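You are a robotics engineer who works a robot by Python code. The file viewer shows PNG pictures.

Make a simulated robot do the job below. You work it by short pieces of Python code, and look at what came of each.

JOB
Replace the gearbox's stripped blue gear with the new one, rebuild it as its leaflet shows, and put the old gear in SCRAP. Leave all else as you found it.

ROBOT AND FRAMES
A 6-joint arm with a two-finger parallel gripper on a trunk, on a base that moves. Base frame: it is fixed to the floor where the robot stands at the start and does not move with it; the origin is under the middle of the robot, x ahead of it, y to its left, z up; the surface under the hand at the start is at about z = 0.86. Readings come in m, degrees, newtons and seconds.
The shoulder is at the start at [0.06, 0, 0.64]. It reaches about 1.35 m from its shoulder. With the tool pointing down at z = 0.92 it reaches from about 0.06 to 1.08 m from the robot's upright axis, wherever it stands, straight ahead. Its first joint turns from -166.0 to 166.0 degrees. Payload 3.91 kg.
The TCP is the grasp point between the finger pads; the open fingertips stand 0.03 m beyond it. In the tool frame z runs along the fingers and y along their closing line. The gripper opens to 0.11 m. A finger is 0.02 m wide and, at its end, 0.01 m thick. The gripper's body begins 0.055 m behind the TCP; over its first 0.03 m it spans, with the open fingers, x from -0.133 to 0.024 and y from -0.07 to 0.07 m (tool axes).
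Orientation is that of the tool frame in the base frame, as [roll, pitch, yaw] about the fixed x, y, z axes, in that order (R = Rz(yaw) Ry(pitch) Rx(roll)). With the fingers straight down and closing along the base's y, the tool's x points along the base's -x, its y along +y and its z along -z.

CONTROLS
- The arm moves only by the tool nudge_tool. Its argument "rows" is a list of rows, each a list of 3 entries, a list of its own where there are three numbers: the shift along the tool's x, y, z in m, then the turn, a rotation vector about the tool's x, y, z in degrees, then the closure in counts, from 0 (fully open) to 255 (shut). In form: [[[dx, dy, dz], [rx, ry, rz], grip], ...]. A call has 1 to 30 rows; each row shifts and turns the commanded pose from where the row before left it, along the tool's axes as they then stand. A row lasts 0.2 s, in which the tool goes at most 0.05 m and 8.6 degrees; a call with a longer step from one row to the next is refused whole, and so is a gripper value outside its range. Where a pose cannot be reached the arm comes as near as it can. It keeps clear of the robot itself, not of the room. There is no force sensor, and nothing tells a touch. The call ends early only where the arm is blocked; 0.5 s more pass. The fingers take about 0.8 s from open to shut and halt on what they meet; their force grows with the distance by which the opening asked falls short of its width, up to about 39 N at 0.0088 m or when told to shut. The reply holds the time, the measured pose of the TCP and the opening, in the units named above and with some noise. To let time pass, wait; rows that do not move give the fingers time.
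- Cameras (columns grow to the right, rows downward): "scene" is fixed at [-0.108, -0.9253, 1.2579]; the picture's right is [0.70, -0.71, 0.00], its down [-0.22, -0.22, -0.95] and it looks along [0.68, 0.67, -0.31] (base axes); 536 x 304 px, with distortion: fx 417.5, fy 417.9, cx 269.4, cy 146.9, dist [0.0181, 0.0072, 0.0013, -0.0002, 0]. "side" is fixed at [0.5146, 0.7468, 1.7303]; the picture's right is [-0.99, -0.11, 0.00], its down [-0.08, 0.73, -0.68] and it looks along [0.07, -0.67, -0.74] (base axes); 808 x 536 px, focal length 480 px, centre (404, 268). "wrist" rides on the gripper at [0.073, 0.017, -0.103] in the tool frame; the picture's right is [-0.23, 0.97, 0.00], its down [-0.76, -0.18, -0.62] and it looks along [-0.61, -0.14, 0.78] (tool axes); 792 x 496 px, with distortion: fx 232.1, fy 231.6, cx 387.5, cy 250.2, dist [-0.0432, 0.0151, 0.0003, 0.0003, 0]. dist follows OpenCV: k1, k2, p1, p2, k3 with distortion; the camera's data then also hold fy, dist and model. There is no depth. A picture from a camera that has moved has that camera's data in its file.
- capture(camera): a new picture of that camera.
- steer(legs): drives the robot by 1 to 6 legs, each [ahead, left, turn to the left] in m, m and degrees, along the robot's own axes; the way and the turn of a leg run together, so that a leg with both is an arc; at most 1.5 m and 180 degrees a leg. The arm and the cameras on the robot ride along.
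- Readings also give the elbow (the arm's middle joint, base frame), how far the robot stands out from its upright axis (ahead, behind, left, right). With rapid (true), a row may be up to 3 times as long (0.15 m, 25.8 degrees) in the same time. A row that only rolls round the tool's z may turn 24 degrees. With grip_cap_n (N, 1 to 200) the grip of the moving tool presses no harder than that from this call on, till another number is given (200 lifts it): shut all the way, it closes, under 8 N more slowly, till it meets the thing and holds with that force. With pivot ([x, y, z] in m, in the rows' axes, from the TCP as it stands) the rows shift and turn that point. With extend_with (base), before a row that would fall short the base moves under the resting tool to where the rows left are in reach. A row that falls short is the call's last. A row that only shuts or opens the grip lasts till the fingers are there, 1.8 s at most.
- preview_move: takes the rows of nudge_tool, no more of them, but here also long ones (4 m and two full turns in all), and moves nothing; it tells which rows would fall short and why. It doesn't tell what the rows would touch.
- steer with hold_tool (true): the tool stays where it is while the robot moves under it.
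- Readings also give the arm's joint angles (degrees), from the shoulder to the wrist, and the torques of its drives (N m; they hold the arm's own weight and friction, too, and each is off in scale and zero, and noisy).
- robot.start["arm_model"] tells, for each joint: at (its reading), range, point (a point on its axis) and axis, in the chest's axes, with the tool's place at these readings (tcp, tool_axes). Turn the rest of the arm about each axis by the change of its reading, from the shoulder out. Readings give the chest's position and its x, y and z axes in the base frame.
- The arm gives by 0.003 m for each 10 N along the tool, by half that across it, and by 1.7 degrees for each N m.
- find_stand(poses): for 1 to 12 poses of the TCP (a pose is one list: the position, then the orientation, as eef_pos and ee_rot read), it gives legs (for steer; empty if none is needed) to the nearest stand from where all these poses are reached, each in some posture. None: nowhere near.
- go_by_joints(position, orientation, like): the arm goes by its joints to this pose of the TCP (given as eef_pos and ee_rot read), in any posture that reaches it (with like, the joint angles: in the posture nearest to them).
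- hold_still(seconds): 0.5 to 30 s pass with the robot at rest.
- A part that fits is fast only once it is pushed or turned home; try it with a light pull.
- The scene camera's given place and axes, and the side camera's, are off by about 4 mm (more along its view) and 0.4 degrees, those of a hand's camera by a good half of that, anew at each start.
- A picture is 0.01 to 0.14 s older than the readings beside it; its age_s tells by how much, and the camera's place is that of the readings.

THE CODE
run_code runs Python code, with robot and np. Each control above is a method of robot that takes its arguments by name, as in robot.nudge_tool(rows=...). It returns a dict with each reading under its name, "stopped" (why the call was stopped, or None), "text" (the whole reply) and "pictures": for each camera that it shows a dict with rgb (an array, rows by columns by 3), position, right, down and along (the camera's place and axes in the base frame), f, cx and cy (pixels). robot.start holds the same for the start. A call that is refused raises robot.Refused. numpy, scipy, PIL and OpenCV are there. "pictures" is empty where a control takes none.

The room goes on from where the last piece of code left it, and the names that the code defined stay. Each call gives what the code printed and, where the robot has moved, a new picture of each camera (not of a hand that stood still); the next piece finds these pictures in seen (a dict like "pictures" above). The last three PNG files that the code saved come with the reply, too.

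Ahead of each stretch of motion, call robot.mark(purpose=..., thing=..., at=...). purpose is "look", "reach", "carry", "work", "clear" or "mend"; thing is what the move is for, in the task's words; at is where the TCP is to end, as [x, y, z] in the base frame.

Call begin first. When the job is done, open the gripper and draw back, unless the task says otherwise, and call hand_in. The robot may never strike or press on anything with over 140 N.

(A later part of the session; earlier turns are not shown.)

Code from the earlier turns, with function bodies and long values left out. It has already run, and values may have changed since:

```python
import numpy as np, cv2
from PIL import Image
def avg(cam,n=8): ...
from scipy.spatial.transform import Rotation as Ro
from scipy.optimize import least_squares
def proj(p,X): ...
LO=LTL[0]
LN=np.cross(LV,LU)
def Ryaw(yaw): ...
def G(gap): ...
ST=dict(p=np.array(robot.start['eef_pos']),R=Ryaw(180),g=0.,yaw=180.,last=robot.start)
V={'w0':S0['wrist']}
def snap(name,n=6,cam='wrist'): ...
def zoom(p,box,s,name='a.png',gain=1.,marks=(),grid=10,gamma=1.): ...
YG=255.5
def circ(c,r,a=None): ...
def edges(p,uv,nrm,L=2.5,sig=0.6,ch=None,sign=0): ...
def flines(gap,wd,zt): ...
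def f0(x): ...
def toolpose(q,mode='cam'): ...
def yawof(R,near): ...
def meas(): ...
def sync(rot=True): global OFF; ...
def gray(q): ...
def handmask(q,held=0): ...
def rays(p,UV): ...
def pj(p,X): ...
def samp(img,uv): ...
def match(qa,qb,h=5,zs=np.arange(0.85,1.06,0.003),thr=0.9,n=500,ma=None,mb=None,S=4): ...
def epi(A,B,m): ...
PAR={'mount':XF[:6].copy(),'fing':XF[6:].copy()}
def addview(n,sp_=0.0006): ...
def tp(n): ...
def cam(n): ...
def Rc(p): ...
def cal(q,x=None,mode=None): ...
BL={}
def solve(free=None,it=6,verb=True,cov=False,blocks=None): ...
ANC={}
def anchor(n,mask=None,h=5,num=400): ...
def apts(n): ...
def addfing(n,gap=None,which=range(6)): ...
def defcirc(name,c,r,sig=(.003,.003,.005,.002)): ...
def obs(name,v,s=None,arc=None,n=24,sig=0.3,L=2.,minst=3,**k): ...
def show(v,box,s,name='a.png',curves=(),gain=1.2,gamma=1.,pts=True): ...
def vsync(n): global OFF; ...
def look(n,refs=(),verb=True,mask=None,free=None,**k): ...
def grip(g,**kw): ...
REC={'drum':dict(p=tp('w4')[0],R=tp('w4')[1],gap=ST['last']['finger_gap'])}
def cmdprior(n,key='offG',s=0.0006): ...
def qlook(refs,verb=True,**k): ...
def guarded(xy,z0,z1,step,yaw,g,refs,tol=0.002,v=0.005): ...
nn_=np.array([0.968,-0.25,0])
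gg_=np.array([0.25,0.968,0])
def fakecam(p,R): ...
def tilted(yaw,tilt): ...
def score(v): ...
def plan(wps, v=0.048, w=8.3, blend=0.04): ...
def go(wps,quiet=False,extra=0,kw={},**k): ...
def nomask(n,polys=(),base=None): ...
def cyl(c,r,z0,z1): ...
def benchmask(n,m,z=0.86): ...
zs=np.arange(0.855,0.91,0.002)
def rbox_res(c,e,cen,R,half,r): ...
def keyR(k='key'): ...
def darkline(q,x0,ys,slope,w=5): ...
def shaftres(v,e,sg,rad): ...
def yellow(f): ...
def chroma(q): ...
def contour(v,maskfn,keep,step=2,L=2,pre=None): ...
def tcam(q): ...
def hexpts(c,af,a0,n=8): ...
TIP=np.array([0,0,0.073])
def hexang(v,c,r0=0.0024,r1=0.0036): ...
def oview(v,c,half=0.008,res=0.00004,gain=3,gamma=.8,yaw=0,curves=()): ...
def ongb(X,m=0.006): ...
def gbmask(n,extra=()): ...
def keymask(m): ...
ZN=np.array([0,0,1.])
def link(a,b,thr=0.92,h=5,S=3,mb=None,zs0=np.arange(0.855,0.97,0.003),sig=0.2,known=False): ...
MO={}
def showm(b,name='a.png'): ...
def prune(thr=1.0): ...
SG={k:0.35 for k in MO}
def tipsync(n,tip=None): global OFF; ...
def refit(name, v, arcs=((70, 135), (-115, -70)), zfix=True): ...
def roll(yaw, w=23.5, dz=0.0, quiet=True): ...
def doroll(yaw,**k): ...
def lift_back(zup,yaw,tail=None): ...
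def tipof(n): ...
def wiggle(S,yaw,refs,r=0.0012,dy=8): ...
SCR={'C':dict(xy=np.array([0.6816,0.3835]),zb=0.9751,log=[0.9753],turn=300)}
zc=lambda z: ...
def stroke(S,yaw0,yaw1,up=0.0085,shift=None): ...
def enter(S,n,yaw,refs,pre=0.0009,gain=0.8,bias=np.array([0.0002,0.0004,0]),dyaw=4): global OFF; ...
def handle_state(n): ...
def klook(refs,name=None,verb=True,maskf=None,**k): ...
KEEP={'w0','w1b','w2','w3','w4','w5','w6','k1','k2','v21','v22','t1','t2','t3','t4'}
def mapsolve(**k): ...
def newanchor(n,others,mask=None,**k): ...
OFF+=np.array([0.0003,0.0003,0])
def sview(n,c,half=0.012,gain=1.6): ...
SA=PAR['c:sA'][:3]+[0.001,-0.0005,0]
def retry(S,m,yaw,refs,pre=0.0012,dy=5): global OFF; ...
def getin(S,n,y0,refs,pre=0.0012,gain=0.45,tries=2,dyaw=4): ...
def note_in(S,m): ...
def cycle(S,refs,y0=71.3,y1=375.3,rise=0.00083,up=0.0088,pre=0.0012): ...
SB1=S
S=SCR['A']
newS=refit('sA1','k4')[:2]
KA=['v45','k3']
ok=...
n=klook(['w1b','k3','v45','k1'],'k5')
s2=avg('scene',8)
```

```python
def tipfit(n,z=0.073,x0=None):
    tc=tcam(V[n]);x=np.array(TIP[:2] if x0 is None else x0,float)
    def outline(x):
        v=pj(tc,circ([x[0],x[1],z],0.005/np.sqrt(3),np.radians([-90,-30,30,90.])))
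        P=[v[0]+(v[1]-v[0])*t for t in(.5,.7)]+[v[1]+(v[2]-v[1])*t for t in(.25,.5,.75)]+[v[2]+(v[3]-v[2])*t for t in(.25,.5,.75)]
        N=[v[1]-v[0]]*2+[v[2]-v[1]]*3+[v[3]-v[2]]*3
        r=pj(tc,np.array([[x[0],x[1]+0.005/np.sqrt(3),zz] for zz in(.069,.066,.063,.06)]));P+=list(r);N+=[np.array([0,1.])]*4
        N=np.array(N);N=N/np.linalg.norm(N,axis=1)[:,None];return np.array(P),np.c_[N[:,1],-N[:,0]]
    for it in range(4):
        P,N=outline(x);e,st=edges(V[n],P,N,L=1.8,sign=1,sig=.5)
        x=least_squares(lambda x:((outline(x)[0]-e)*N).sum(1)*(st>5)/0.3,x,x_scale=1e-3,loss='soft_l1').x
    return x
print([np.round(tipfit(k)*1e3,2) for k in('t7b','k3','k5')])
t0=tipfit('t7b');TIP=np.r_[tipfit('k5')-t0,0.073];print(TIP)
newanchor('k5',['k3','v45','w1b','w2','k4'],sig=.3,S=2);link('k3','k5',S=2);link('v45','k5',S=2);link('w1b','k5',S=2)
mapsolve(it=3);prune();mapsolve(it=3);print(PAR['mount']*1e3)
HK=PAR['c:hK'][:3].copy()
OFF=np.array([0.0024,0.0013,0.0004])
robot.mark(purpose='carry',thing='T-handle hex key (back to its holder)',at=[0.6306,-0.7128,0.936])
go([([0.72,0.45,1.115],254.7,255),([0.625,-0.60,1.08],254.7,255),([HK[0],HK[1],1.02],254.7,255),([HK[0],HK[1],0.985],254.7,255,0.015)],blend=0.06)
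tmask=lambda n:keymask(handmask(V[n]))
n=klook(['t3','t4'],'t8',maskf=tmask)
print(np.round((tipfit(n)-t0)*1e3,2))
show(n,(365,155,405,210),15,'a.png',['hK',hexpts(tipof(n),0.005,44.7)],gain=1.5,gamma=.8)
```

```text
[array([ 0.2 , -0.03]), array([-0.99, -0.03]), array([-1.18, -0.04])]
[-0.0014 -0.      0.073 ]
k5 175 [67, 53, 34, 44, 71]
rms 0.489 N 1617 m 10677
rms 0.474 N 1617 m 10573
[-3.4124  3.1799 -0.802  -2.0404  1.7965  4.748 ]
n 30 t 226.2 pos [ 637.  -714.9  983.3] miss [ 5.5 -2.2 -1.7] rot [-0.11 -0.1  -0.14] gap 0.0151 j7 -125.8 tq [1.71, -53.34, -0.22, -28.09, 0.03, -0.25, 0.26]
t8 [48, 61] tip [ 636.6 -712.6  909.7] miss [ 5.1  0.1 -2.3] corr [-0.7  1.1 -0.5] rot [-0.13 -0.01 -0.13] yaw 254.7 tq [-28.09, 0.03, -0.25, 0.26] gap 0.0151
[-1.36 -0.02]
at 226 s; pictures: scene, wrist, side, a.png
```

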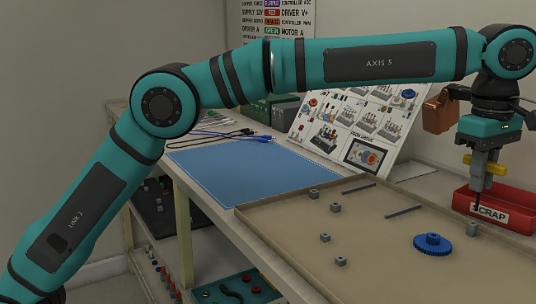

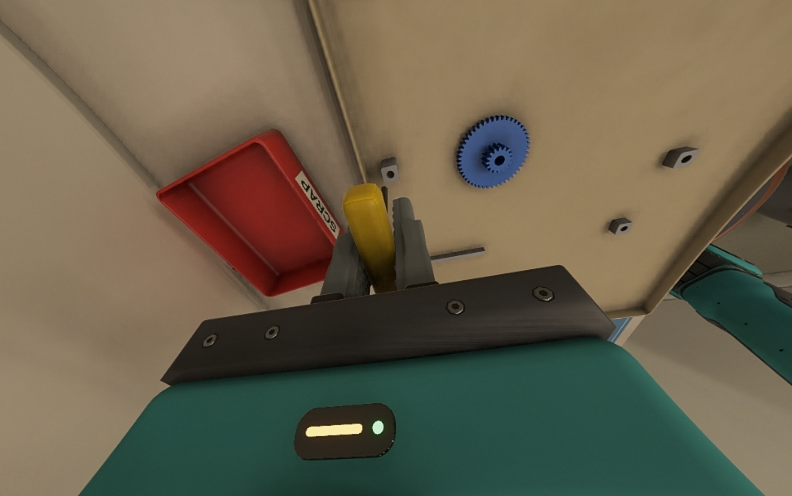

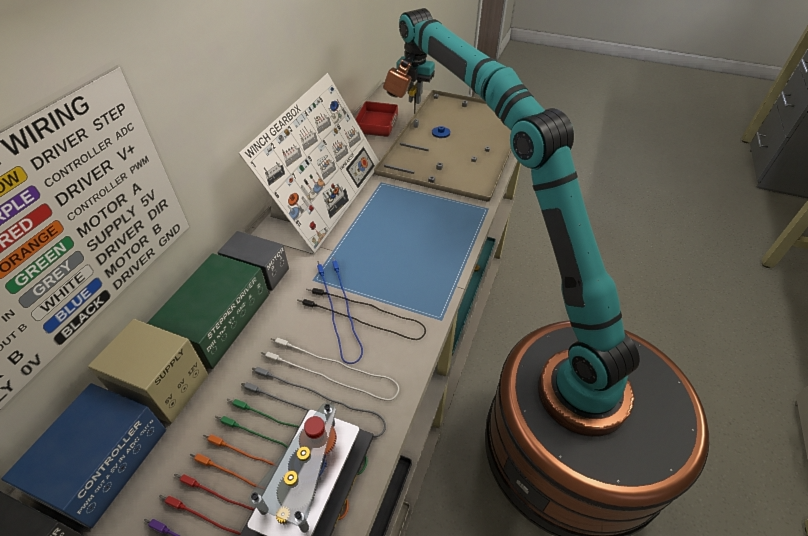

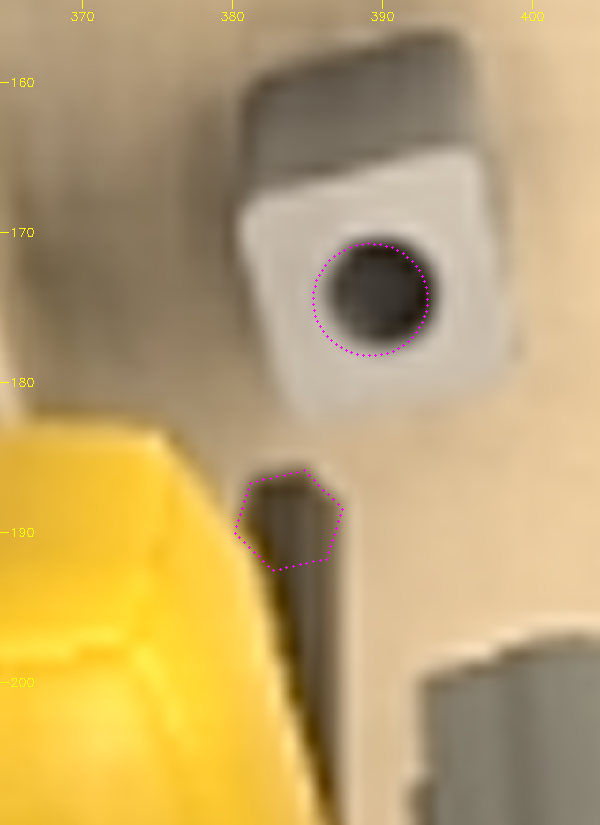

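```python
print(ST['last']['robot x, y, heading'],'raw k5',(tp('k5')[0]-V['k5']['cmd'])*1e3,'raw t8',(tp('t8')[0]-V['t8']['cmd'])*1e3)
V['t7']['mask']=tmask('t7')
KEEP.update(['t7','t8'])
for b in('t7','t8'):
    for a in('t2','t3','t4'): link(a,b,S=2,zs0=zs)
newanchor('t8',['t4','t3','t2','t7'],sig=.25,S=2,zs0=zs)
for it in range(2):
    for v in('t7','t8'):obs('hK',v,L=1.5)
    mapsolve(it=3);prune()
HK=PAR['c:hK'][:3].copy();print(PAR['c:hK'],PAR['key'][:3],tipof('t8'))
def tipsync(n,tip=None,gain=1.):
    global OFF
    tip=TIP if tip is None else tip
    p,R=tp(n);OFF=OFF+gain*(V[n]['cmd']-(p+R@tip-[0,0,-tip[2]])-OFF)
tipsync('t8');print(OFF)
go([([HK[0],HK[1],zc(0.8885)],254.7,255)],v=0.007,quiet=True)
TK=['t8','t4'];n=klook(TK,maskf=tmask)
show(n,(365,165,405,210),15,'a.png',['hK',hexpts(tipof(n),0.005,44.7)],gain=1.5,gamma=.8)
```

```text
[-0.0043, -0.0038, 0.1] raw k5 [-2.4394 -1.6927 -2.0215] raw t8 [ 2.3561 -2.3635 -2.653 ]
t8 70 [54, 55, 19, 68]
rms 0.474 N 1693 m 11611
rms 0.469 N 1693 m 11595
[ 0.6311 -0.7129  0.8843  0.0033] [ 0.6309 -0.713   0.9485] [ 0.637  -0.7128  0.9098]
[-0.0031  0.0014  0.0026]
v73 [57, 70] tip [ 631.6 -713.   889.1] miss [ 0.5 -0.1  0.6] corr [ 0.1 -0.   0.6] rot [-0.15 -0.06 -0.1 ] yaw 254.7 tq [-28.42, 0.01, 0.07, 0.3] gap 0.0151
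at 228 s; pictures: scene, wrist, side, a.png
```

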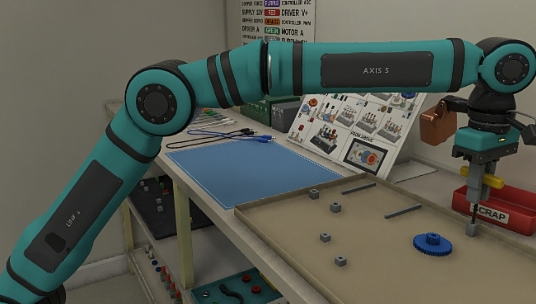

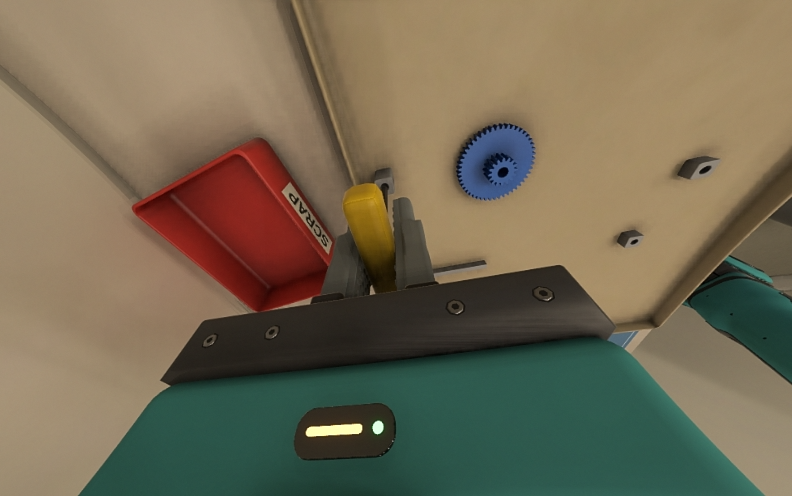

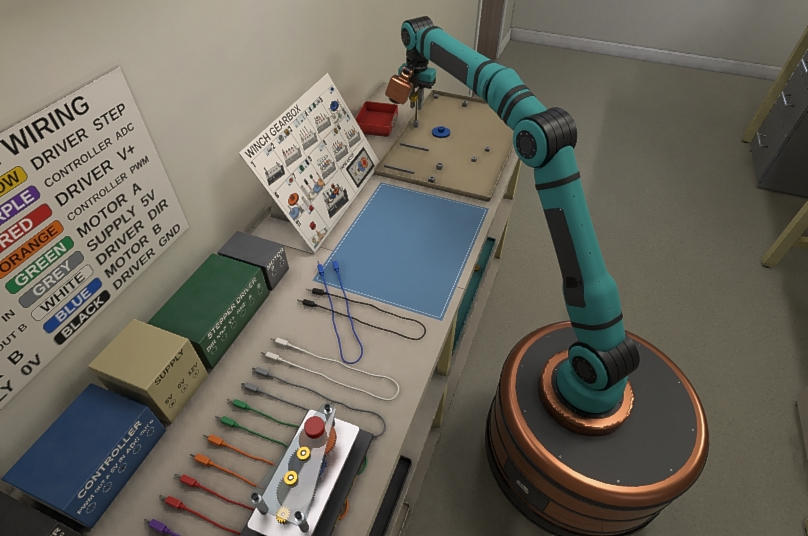

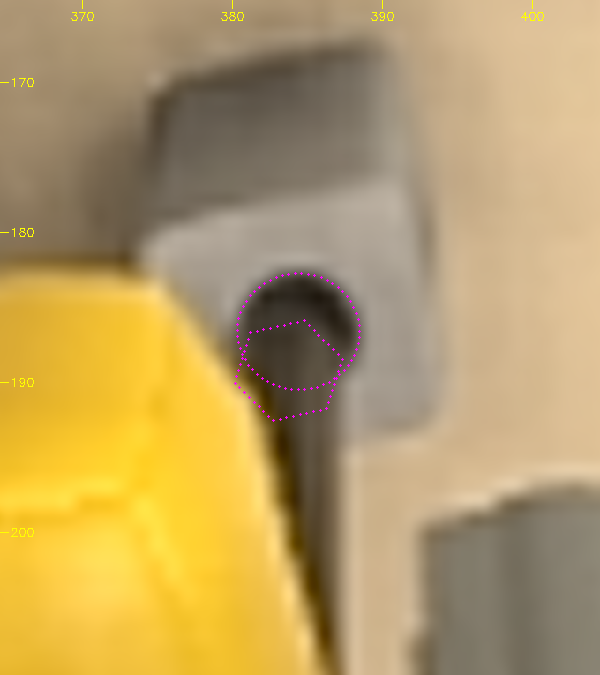

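```python
tipsync(n,gain=0.6)
go([([HK[0],HK[1],zc(0.886)],254.7,255,0.002),([HK[0],HK[1],zc(0.8805)],254.7,255,0.002)],quiet=True,blend=0.0003);n=klook(TK,maskf=tmask)
if tipof(n)[2]<0.882:
    # the key leans 0.9 deg in the fingers: follow its shaft on the way down
    go([([HK[0]+0.0001,HK[1]+0.0004,zc(0.863)],254.7,255,0.006)],quiet=True);n=klook(TK,maskf=tmask)
print(tp(n)[0],REC['key']['p'])
```

```text
v74 [55, 73] tip [ 631.2 -712.4  880.9] miss [0.2 0.5 0.4] corr [ 0.7 -0.2 -0.9] rot [-0.51  0.07 -0.15] yaw 254.7 tq [-26.62, 0.6, 0.72, 0.26] gap 0.0151
v75 [52, 74] tip [ 631.3 -712.2  864.7] miss [0.2 0.3 1.7] corr [-0.8 -0.  -0.2] rot [-0.51 -0.01 -0.11] yaw 254.7 tq [-26.39, 0.87, 0.16, 0.25] gap 0.0151
[ 0.6309 -0.7128  0.9377] [ 0.631  -0.7132  0.9359]
at 231 s; pictures: scene, wrist, side
```

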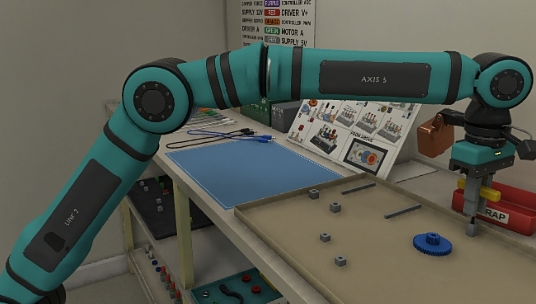

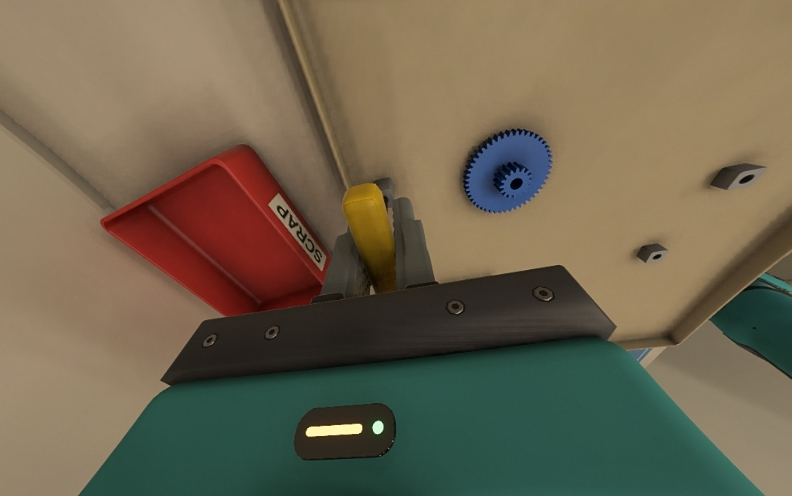

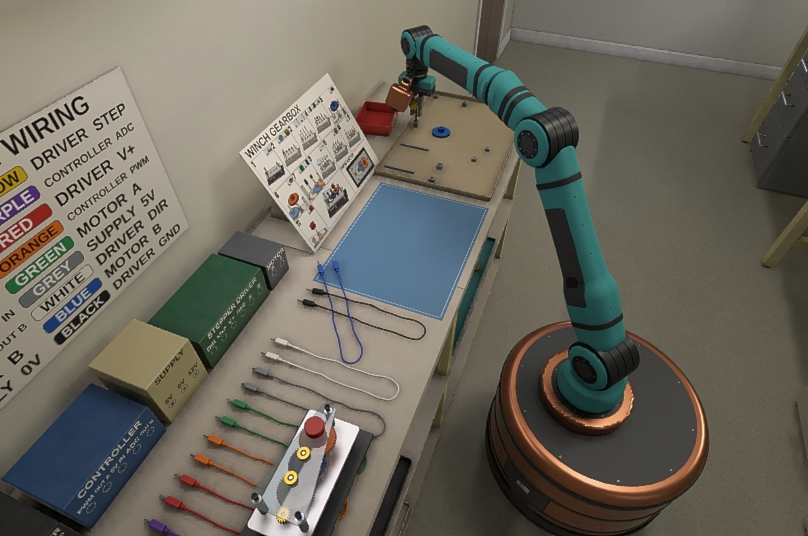

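```python
robot.mark(purpose='clear',thing='T-handle hex key',at=[0.631,-0.713,1.01])
grip(G(0.04))
OFFT=OFF.copy()
P0=ST['p']-OFF
OFFG=np.array([0.0024,0.0017,0.0015])
DR=np.array([0.6919,0.4256,0])
robot.mark(purpose='reach',thing='red drum with its shaft',at=[0.692,0.4256,1.012])
d=OFFG-OFF
go([([P0[0],P0[1],1.03],254.7,G(0.045),0.03),(np.array([0.64,-0.55,1.075]),YG,G(0.06)),(DR+d+[0,-0.03,1.085],YG,G(0.06)),(DR+d+[0,0,1.045],YG,G(0.06),0.02)],blend=0.04)
OFF=OFFG.copy();ST['want']=ST['p']-OFF
def glook(refs,name=None,maskf=gbmask,verb=True):
    n=klook(refs,name,verb=False,maskf=maskf);p,R=tp(n)
    if verb: print(n,[len(MO.get((a,n),[[]])[0]) for a in refs],'tcp',np.round(p*1e3,1),'miss',np.round((p-ST['want'])*1e3,1),'corr',np.round(PAR['v:'+n][3:]*1e3,1),'rot',np.round(Ro.from_matrix(R@Ryaw(ST['yaw']).T).as_rotvec(degrees=True),2),'yaw',round(ST['yaw'],1),'tq',ST['last']['joint torques'][3:],'gap',ST['last']['finger_gap'])
    return n
GR=['w2','w1b']
n=glook(GR,'g1')
x=PAR['c:drum'];defcirc('drum1',[DR[0],DR[1],x[2]],x[3],sig=(.003,.003,.0002,.0001))
for it in range(3): obs('drum1','g1',arc=(80,280),n=24,L=2);solve(free=['c:drum1'],verb=False)
print(PAR['c:drum1'],x)
show(n,(330,110,450,300),6,'a.png',['drum1'])
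```

```text
grip 162.0 gap 0.04 t 232.1 [0.6319, -0.7126, 0.9378] [2.1, -51.2, -0.13, -28.39, 0.19, -0.02, 0.26]
n 30 t 239.4 pos [ 695.   426.6 1045.6] miss [-2.7  0.8  1.4] rot [-0.02  0.16  0.04] gap 0.0592 j7 -41.8 tq [1.38, -38.69, -0.54, -28.37, -0.05, -0.36, 0.29]
g1 [114, 77] tcp [ 694.1  426.6 1046. ] miss [2.2 1.  1. ] corr [-0.9  0.   0.4] rot [-0.03  0.13  0.11] yaw 255.5 tq [-28.37, -0.05, -0.36, 0.29] gap 0.0592
[0.6917 0.4255 0.998  0.0157] [0.6904 0.4261 0.998  0.0157]
at 239 s; pictures: scene, wrist, side, a.png
```

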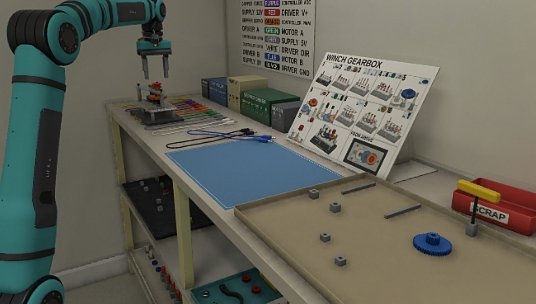

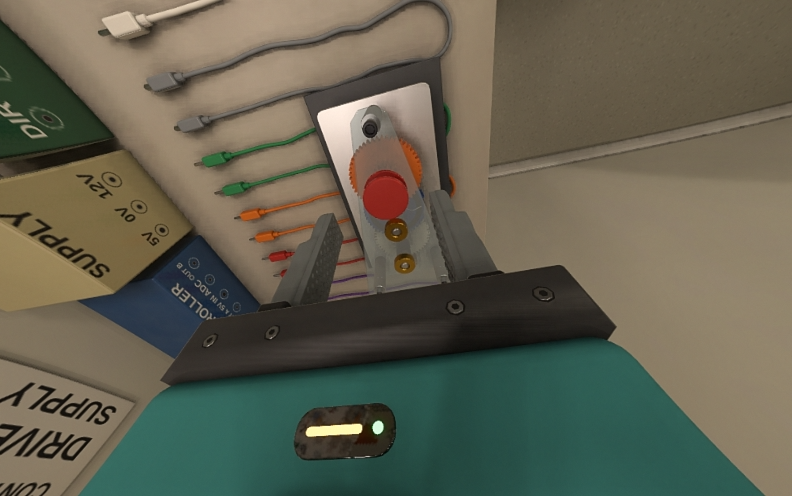

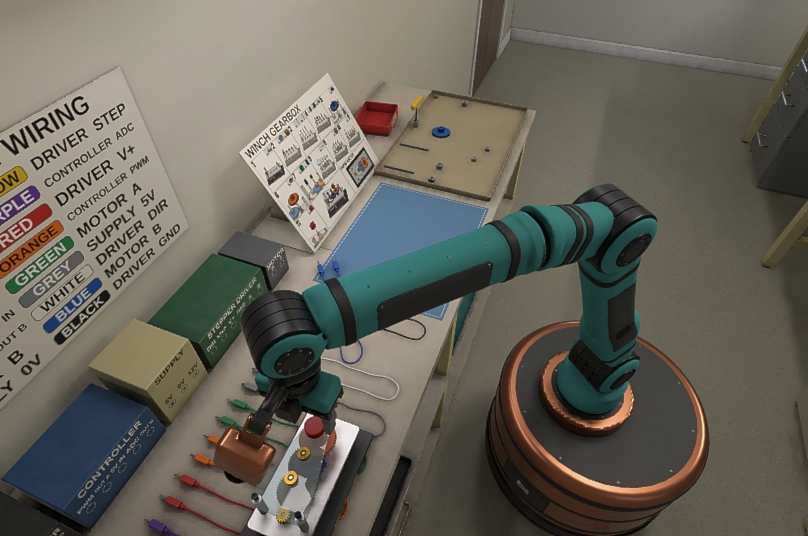

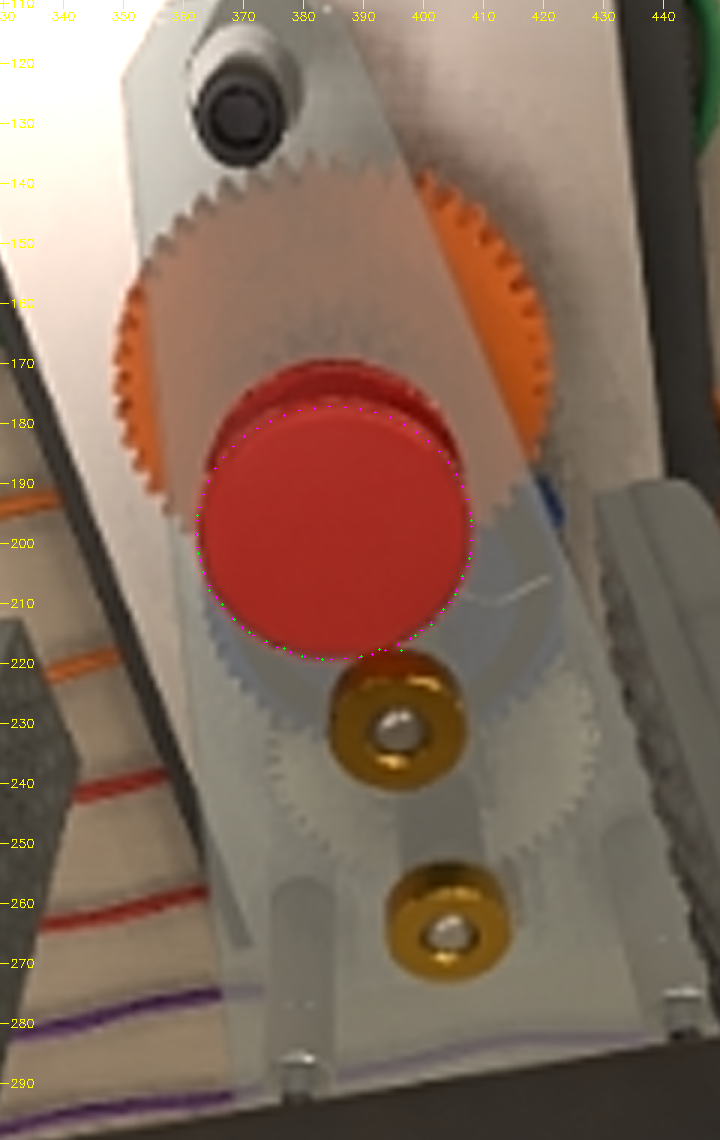

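```python
def vsync(n,gain=1.):
    global OFF
    OFF=OFF+gain*(V[n]['cmd']-tp(n)[0]-OFF)
DR=PAR['c:drum1'][:3].copy();vsync('g1',.85)
go([([DR[0],DR[1],1.025],YG,G(0.046),0.012),([DR[0],DR[1],1.012],YG,G(0.04),0.006)],quiet=True)
n=glook(GR)
e=tp(n)[0][:2]-DR[:2]
if np.linalg.norm(e)>0.0006:
    vsync(n,.8);go([([DR[0],DR[1],1.012],YG,G(0.036))],quiet=True);n=glook(GR)
grip(255);n=glook(GR,'g2');REC['unit']='g2'
robot.mark(purpose='carry',thing='red drum with its shaft (to a holder in the tray)',at=[0.557,-0.412,0.967])
go([([DR[0]+0.0003,DR[1],1.035],YG,255,0.008),([DR[0]+0.0006,DR[1],1.09],YG,255,0.016),([DR[0]+0.0006,DR[1],1.115],YG,255,0.02)],quiet=True)
n=glook(GR,'g3')
show(n,(340,110,430,215),10,'a.png',gain=1.4)
s2=avg('scene',8);zoom(s2,(130,45,175,120),14,'c.png',gain=1.7)
```

```text
v77 [90, 54] tcp [ 691.3  425.1 1012.1] miss [-0.4 -0.4  0.1] corr [-0.5 -0.1 -0.2] rot [0.02 0.12 0.1 ] yaw 255.5 tq [-28.28, -0.03, -0.31, 0.28] gap 0.0402
grip 255 gap 0.0307 t 242.1 [0.6912, 0.4245, 1.0128] [1.82, -38.4, -1.07, -28.22, -0.01, -0.29, 0.39]
g2 [90, 53] tcp [ 691.3  425.1 1012.3] miss [-0.3 -0.4  0.3] corr [-0.2  0.  -0.1] rot [-0.03  0.16  0.11] yaw 255.5 tq [-28.22, -0.01, -0.29, 0.39] gap 0.0307
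g3 [107, 105] tcp [ 692.6  425.1 1114.2] miss [ 0.4 -0.4 -0.8] corr [-0.7 -0.2 -0.2] rot [-0.09  0.11  0.09] yaw 255.5 tq [-27.83, -0.02, -0.29, 0.29] gap 0.0307
at 244 s; pictures: scene, wrist, side, a.png, c.png
```

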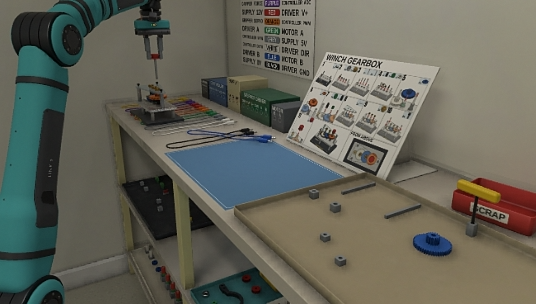

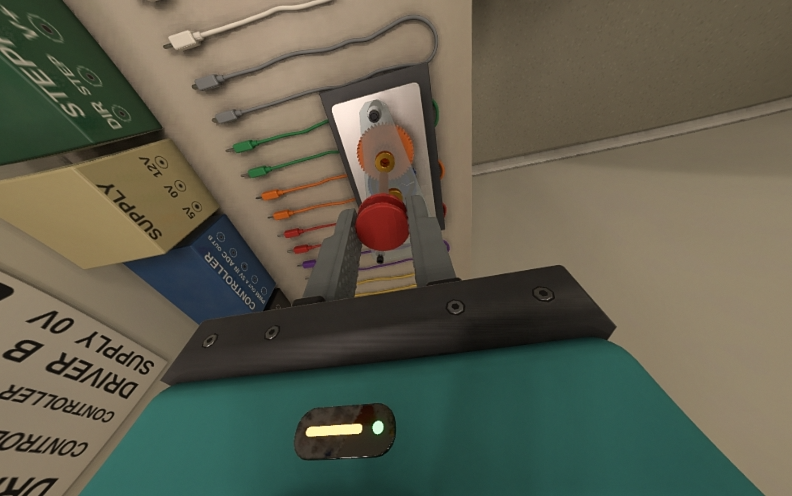

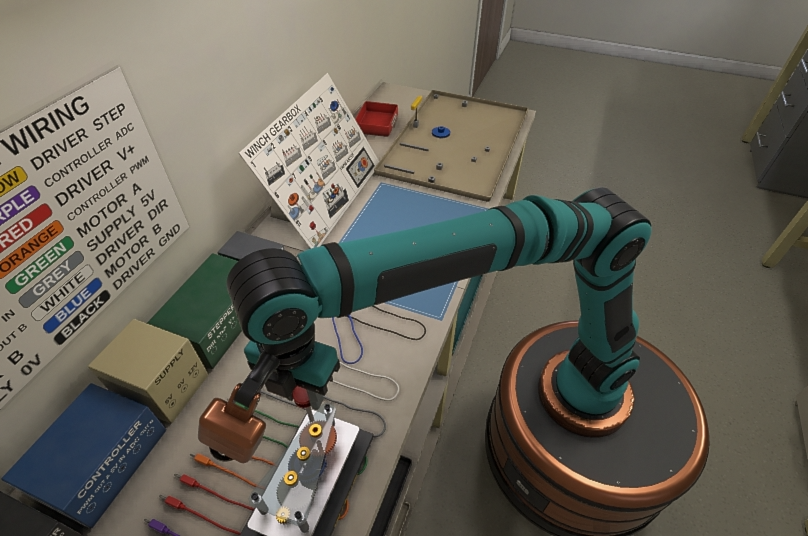

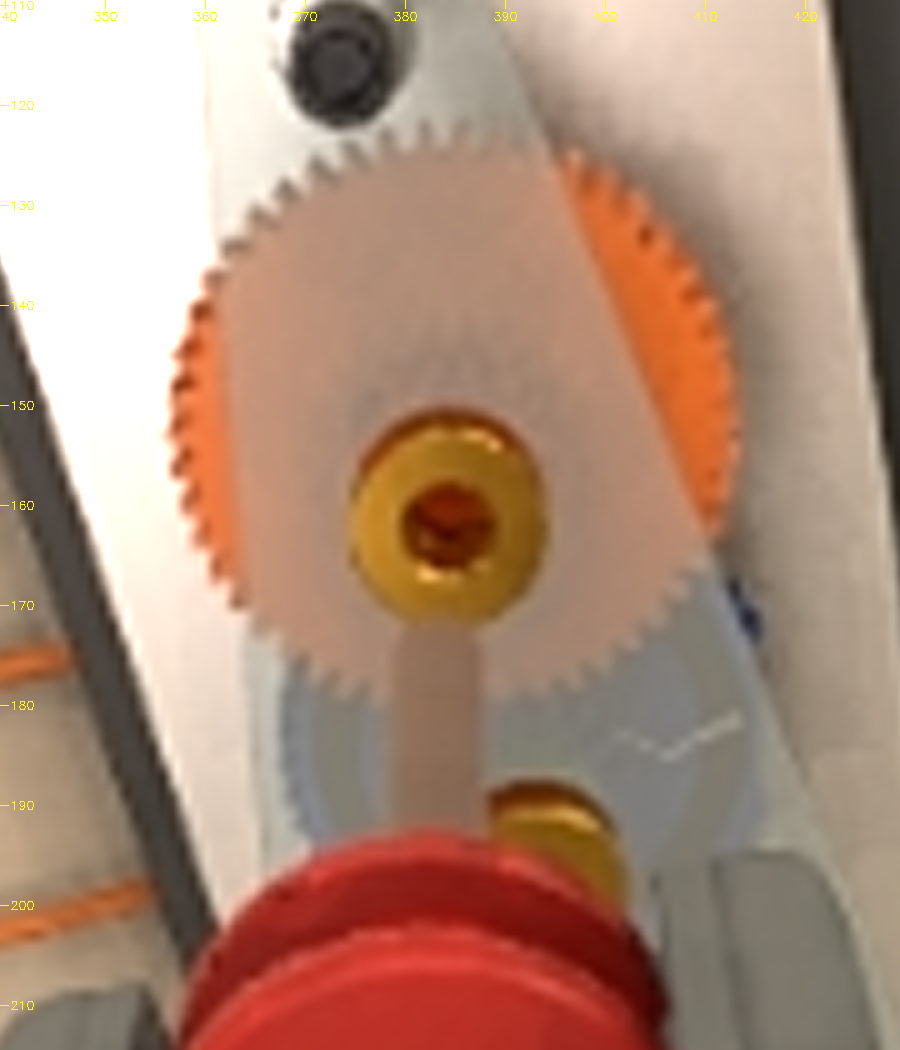

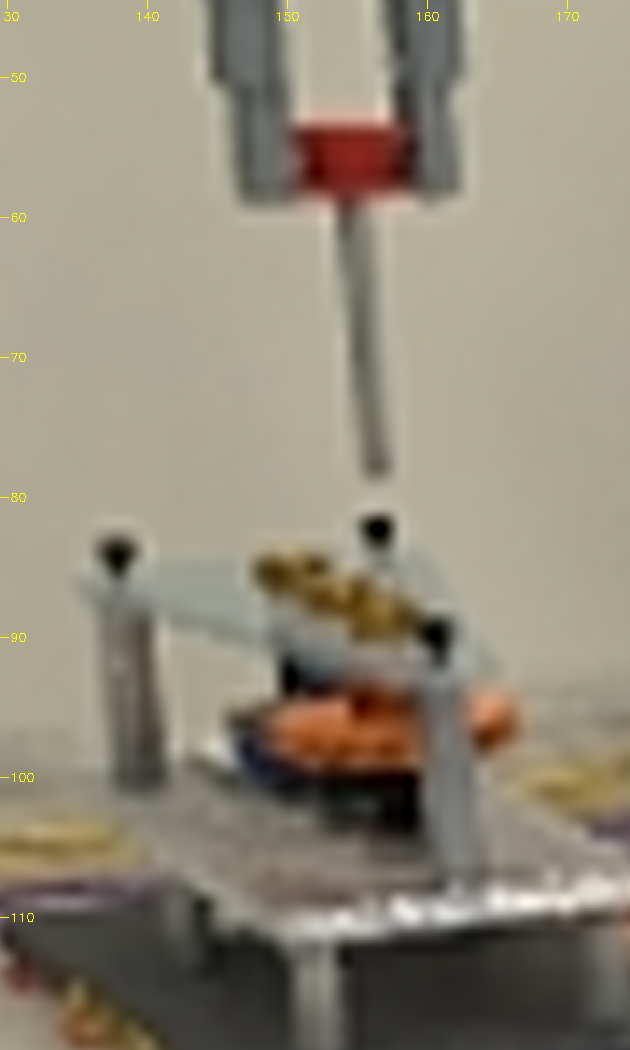

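```python
p,R=tp('g3');p2,R2=tp('g2');dtool=R2.T@(DR-p2);print('drum in tool',dtool*1e3)
def zfromscene(q,xy,v):
    zz=np.linspace(0.85,1.15,601);u=proj(q,np.c_[np.full(601,xy[0]),np.full(601,xy[1]),zz]);return np.interp(-v,-u[:,1],zz)
zt=zfromscene(s2,p[:2],53.4+0.5)-zfromscene(s2,p[:2],78.3);print('unit length',zt)
tc=tcam(V['g3'])
for z in(.1,.104,.108): print(z,pj(tc,circ([dtool[0],dtool[1],z],.003,np.array([0.]))),pj(tc,circ([dtool[0],dtool[1],z-.002],.004,np.radians([0.,-75,105]))).ravel())
defcirc('h1',[0.5571,-0.412,0.877],0.0045);defcirc('h2',[0.5382,-0.4819,0.877],0.0045)
OFFG=OFF.copy();d=OFFT-OFF+[0.001,0,0]
H1=np.array([0.5571,-0.412,0])
go([([0.68,0.36,1.125],YG,255),(H1+d+[0.005,0.04,1.06],YG,255),(H1+d+[0,0,1.015],YG,255,0.015)],blend=0.05)
OFF+=d;ST['want']=ST['p']-OFF
def drummask(m):
    cv2.circle(m,(382,222),34,0,-1);cv2.rectangle(m,(375,165),(392,200),0,-1);return m
q=snap('t9');addview('t9');q['mask']=drummask(handmask(q))
show('t9',(300,90,480,260),6,'a.png',['h1','h2'],gain=1.2)
```

```text
drum in tool [-0.5274 -0.2616 14.2776]
unit length 0.08670020257001365
0.1 [[382.6699 172.4245]] [382.3656 172.1289 378.8387 176.4144 388.0897 176.7023]
0.104 [[382.7223 170.8212]] [382.4233 170.513  378.9509 174.7485 388.0571 175.0334]
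0.108 [[382.773  169.2677]] [382.4793 168.9478 379.0598 173.1342 388.0256 173.4161]
n 22 t 249.9 pos [ 558.7 -410.9 1016.7] miss [4.5 0.5 0. ] rot [0.02 0.18 0.09] gap 0.0307 j7 -115.2 tq [0.66, -27.33, -0.62, -27.99, 0.19, -0.13, 0.27]
at 250 s; pictures: scene, wrist, side, a.png
```

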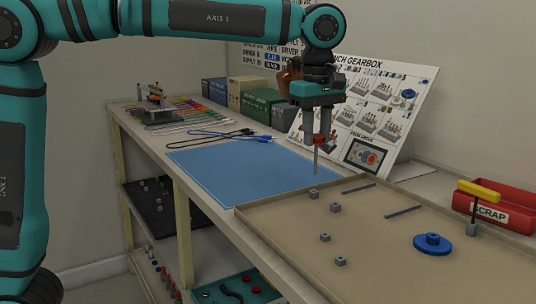

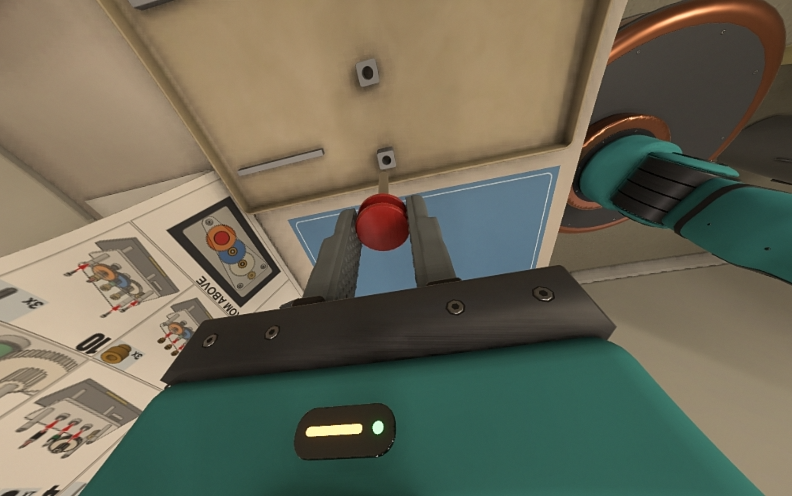

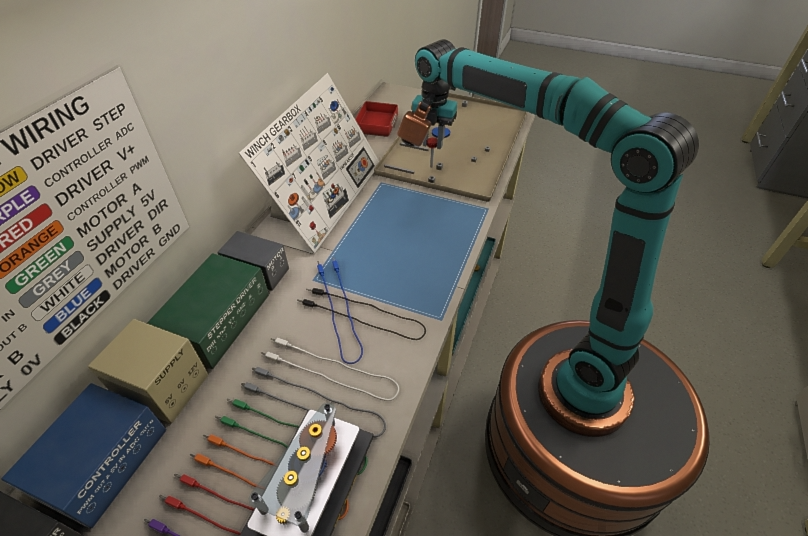

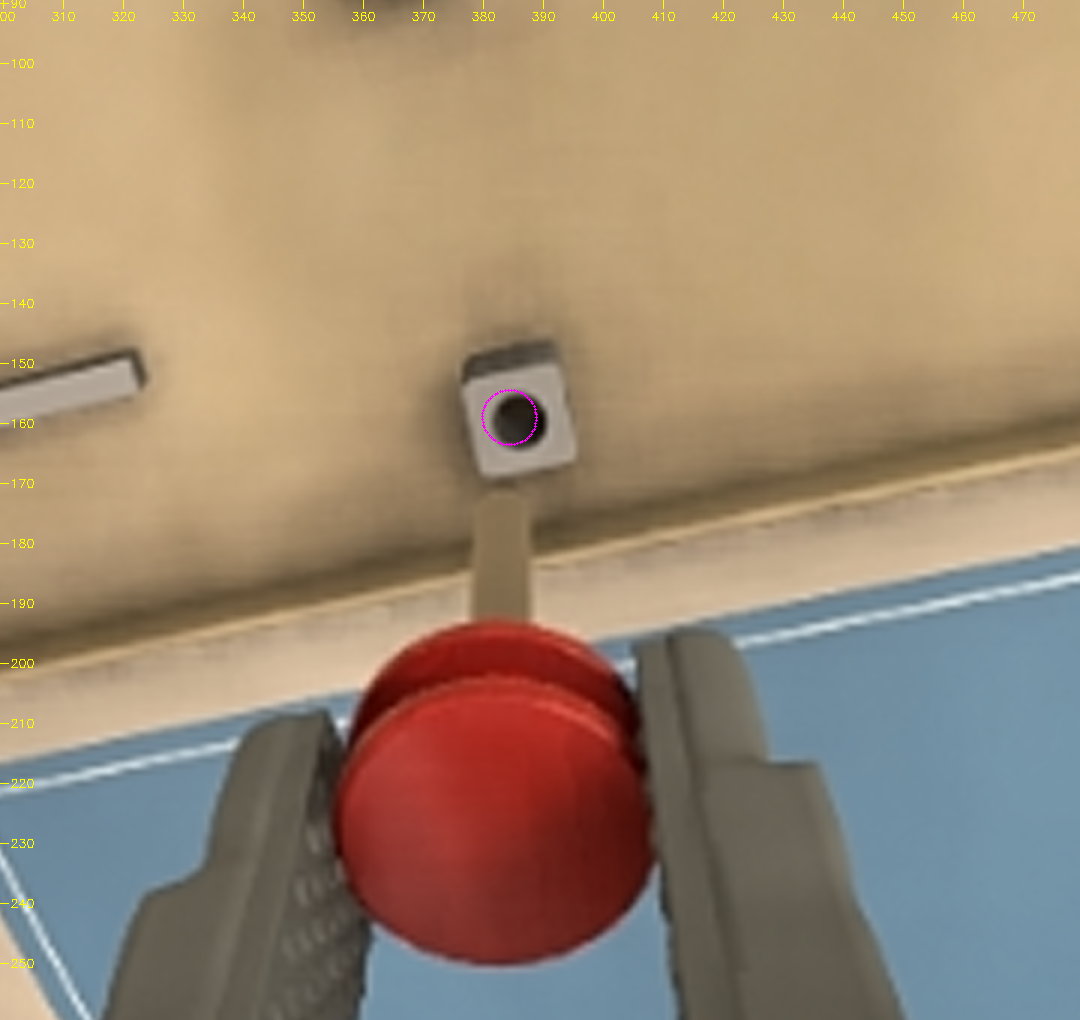

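```python
import inspect
def normals(X0):
    N=np.where(((X0[:,2]>0.872)&(X0@nn_>0.765)&(X0@gg_>0.12))[:,None],nn_,ZN)
    lf=(np.abs((X0-LO)@LN)<0.03)&(X0[:,2]>0.868)&(X0@gg_>-0.29)&(X0@gg_<0.135)&(X0@nn_>0.82)
    return np.where(lf[:,None],LN,N)
def link(a,b,thr=0.92,h=5,S=3,mb=None,zs0=np.arange(0.855,0.97,0.003),sig=0.2,known=False):
    A,B=cam(a),cam(b);ga,gb=gray(V[a]),gray(V[b]);an=ANC[a]
    mb=cv2.erode((V[b]['mask'] if 'mask' in V[b] else handmask(V[b])) if mb is None else mb,np.ones((2*h+1,)*2))
    t=np.arange(-h,h+1);gx=np.stack(np.meshgrid(t,t),-1).astype(float);t2=np.arange(-h-S,h+S+1);gx2=np.stack(np.meshgrid(t2,t2),-1).astype(float)
    idx,uv=[],[];o0=A['position']
    for i,u in enumerate(an['U']):
        if an['seen'][i]<0 or (known and not an['seen'][i]): continue
        zs=PAR['z:'+a][i:i+1] if an['seen'][i] else zs0
        T=samp(ga,u+gx);d=rays(A,(u+gx2).reshape(-1,2)).reshape(len(t2),len(t2),3);dc=d[h+S,h+S]
        X0=o0+dc*((zs-o0[2])/dc[2])[:,None];N=normals(X0)
        c=pj(B,X0);Y=(X0-B['position'])@B['M'];ok=(c[:,0]>12)&(c[:,0]<780)&(c[:,1]>12)&(c[:,1]<484)&(Y[:,2]>0.3*np.linalg.norm(Y,axis=1))
        best=(-1,)
        for k in np.where(ok)[0]:
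            if not mb[int(c[k,1]),int(c[k,0])]: continue
            W=samp(gb,np.clip(pj(B,o0+d*(((X0[k]-o0)@N[k])/(d@N[k]))[...,None]),-50,900))
            R_=cv2.matchTemplate(W,T,cv2.TM_CCOEFF_NORMED);j=np.unravel_index(R_.argmax(),R_.shape);s_=R_[j]-0.004*np.hypot(j[0]-S,j[1]-S)
            if s_>best[0]: best=(s_,k,j)
        if best[0]<thr-0.1: continue
        _,k,j=best;o=np.array([j[1]-S,j[0]-S],float)
        def warp(o):
            d=rays(A,(u+o+gx).reshape(-1,2)).reshape(len(t),len(t),3);return pj(B,o0+d*(((X0[k]-o0)@N[k])/(d@N[k]))[...,None])
        Tn=(T-T.mean())/T.std();gy_,gx_=np.gradient(Tn);Ji=np.linalg.pinv(np.c_[gx_.ravel(),gy_.ravel()])
        for it in range(7):
            w=samp(gb,warp(o));w=(w-w.mean())/(w.std()+1e-6);o-=0.8*Ji@(w-Tn).ravel()
        if (w*Tn).mean()>thr and np.abs(o).max()<S+1:
            idx.append(i);uv.append(warp(o)[h,h])
            if not an['seen'][i]: PAR['z:'+a][i]=zs[k]
            if not known: an['seen'][i]+=1
    idx=np.array(idx,int);uv=np.array(uv)
    if len(idx):
        BL['m',a,b]=(['mount','v:'+a,'v:'+b,'z:'+a],lambda:((pj(cam(b),apts(a)[idx])-uv)/sig).ravel(),('z:'+a,np.repeat(idx,2)));MO[a,b]=(idx,uv);SG[a,b]=sig
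    return len(idx)
zsL=np.arange(0.855,1.0,0.002)
newanchor('t9',['t1','t2'],sig=.3,S=2,zs0=zsL,thr=.88);print(link('t1','t9',S=2,zs0=zsL,thr=.88,sig=.3))
for it in range(3):
    for v in('t1','t9'):
        for k in('h1','h2'):obs(k,v,L=2)
    BL['eqh']=(['c:h1','c:h2'],lambda:(PAR['c:h1'][2:]-PAR['c:h2'][2:])/0.0001,None)
    mapsolve(it=3);prune()
print(PAR['c:h1'],PAR['c:h2'],PAR['v:t9']*1e3,PAR['v:t1']*1e3)
c1,c9=cam('t1'),cam('t9')
# shaft tip in the tool frame
q=V['t9'];ys=np.arange(176,190.);eL,_=edges(q,np.c_[np.full(14,378.3),ys],np.tile([1.,0],(14,1)),L=1.5);eR,_=edges(q,np.c_[np.full(14,388.),ys],np.tile([1.,0],(14,1)),L=1.5);eT,_=edges(q,np.c_[np.arange(381,385.),np.full(4,171.5)],np.tile([0,1.],(4,1)),L=2)
print(np.median((eL+eR)[:,0]/2),np.median((eR-eL)[:,0]),eT[:,1])
tc=tcam(q);print(pj(tc,np.array([[-.0005,0,z] for z in(.085,.1)])))
Image.fromarray(np.hstack([show('t9',(365,140,405,200),14,None,['h1']),show('t9',(225,135,335,195),7,None)[:840].repeat(2,0)[:840,:0]])).save('a.png')
show('t9',(225,130,340,190),10,'b.png');show('t1',(225,115,370,260),7,'c.png')
```

```text
t9 131 [10, 0]
10
rms 0.466 N 1848 m 11899
rms 0.465 N 1848 m 11907
rms 0.465 N 1848 m 11907
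[ 0.5566 -0.4112  0.8784  0.0045] [ 0.5376 -0.4812  0.8784  0.0045] [-0.6286 -1.1917  0.6578  0.6215 -0.1381 -0.0021] [ 0.8902  0.1488 -0.5    -0.3586  0.1716  0.6331]
383.15 9.649999999999977 [169.5 169.5 169.5 169.5]
[[383.6381 182.2531]
 [383.7779 175.6114]]
at 250 s; pictures: a.png, b.png, c.png
```

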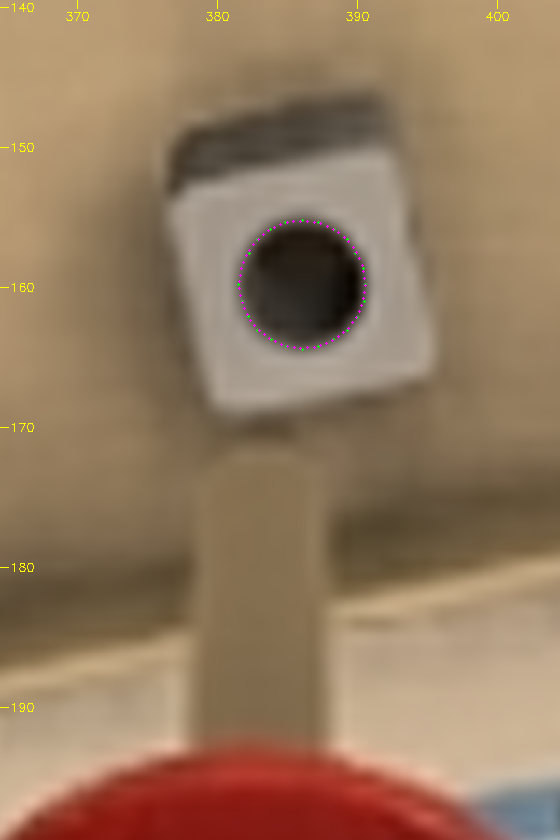

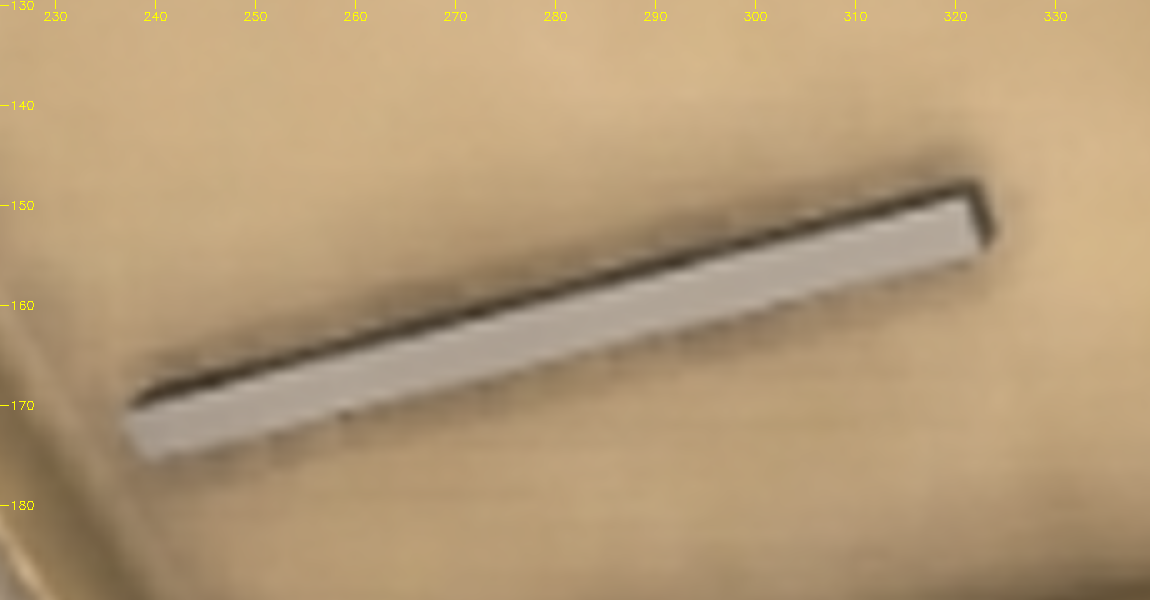

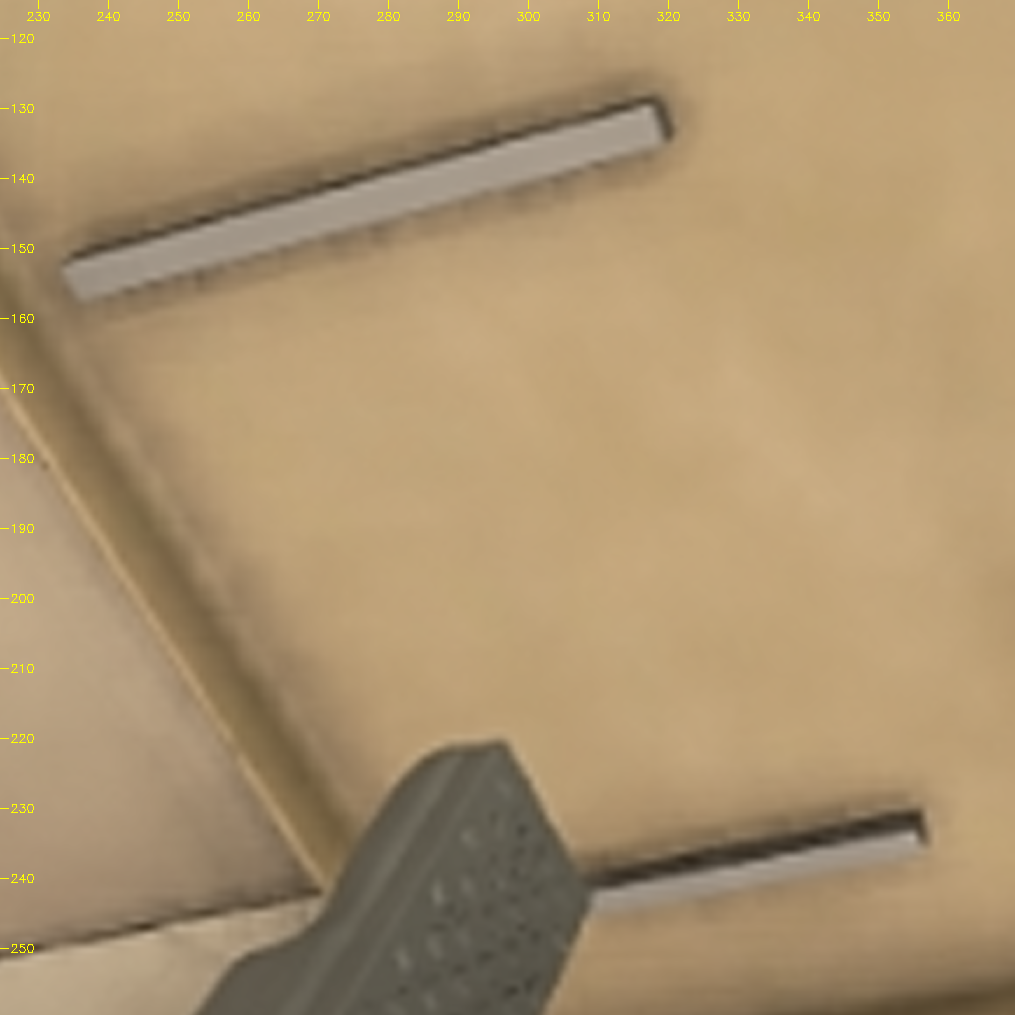

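```python
TIPU=np.array([-0.0005,-0.0004,0.1025]);TIP=TIPU.copy();H1=PAR['c:h1'][:3].copy()
tipsync('t9')
go([([H1[0],H1[1],zc(0.883)],YG,255)],v=0.012,quiet=True)
dm=lambda n:drummask(handmask(V[n]))
q=snap('t10');addview('t10');q['mask']=dm('t10');KEEP.add('t10')
print(link('t9','t10',S=4,zs0=zsL),link('t1','t10',S=3,zs0=zsL,thr=.88,sig=.3));obs('h2','t10',L=2.5);obs('h1','t10',arc=(-110,110),L=2.5)
mapsolve(it=3);prune();mapsolve(it=2)
H1=PAR['c:h1'][:3].copy();print(H1*1e3,tipof('t10')*1e3)
show('t10',(365,150,405,200),14,'a.png',['h1',circ(tipof('t10'),.003)])
```

```text
118 5
rms 0.464 N 1854 m 12207
rms 0.463 N 1854 m 12197
[ 556.779  -410.5731  877.2777] [ 555.5047 -411.7384  884.4687]
at 251 s; pictures: scene, wrist, side, a.png
```

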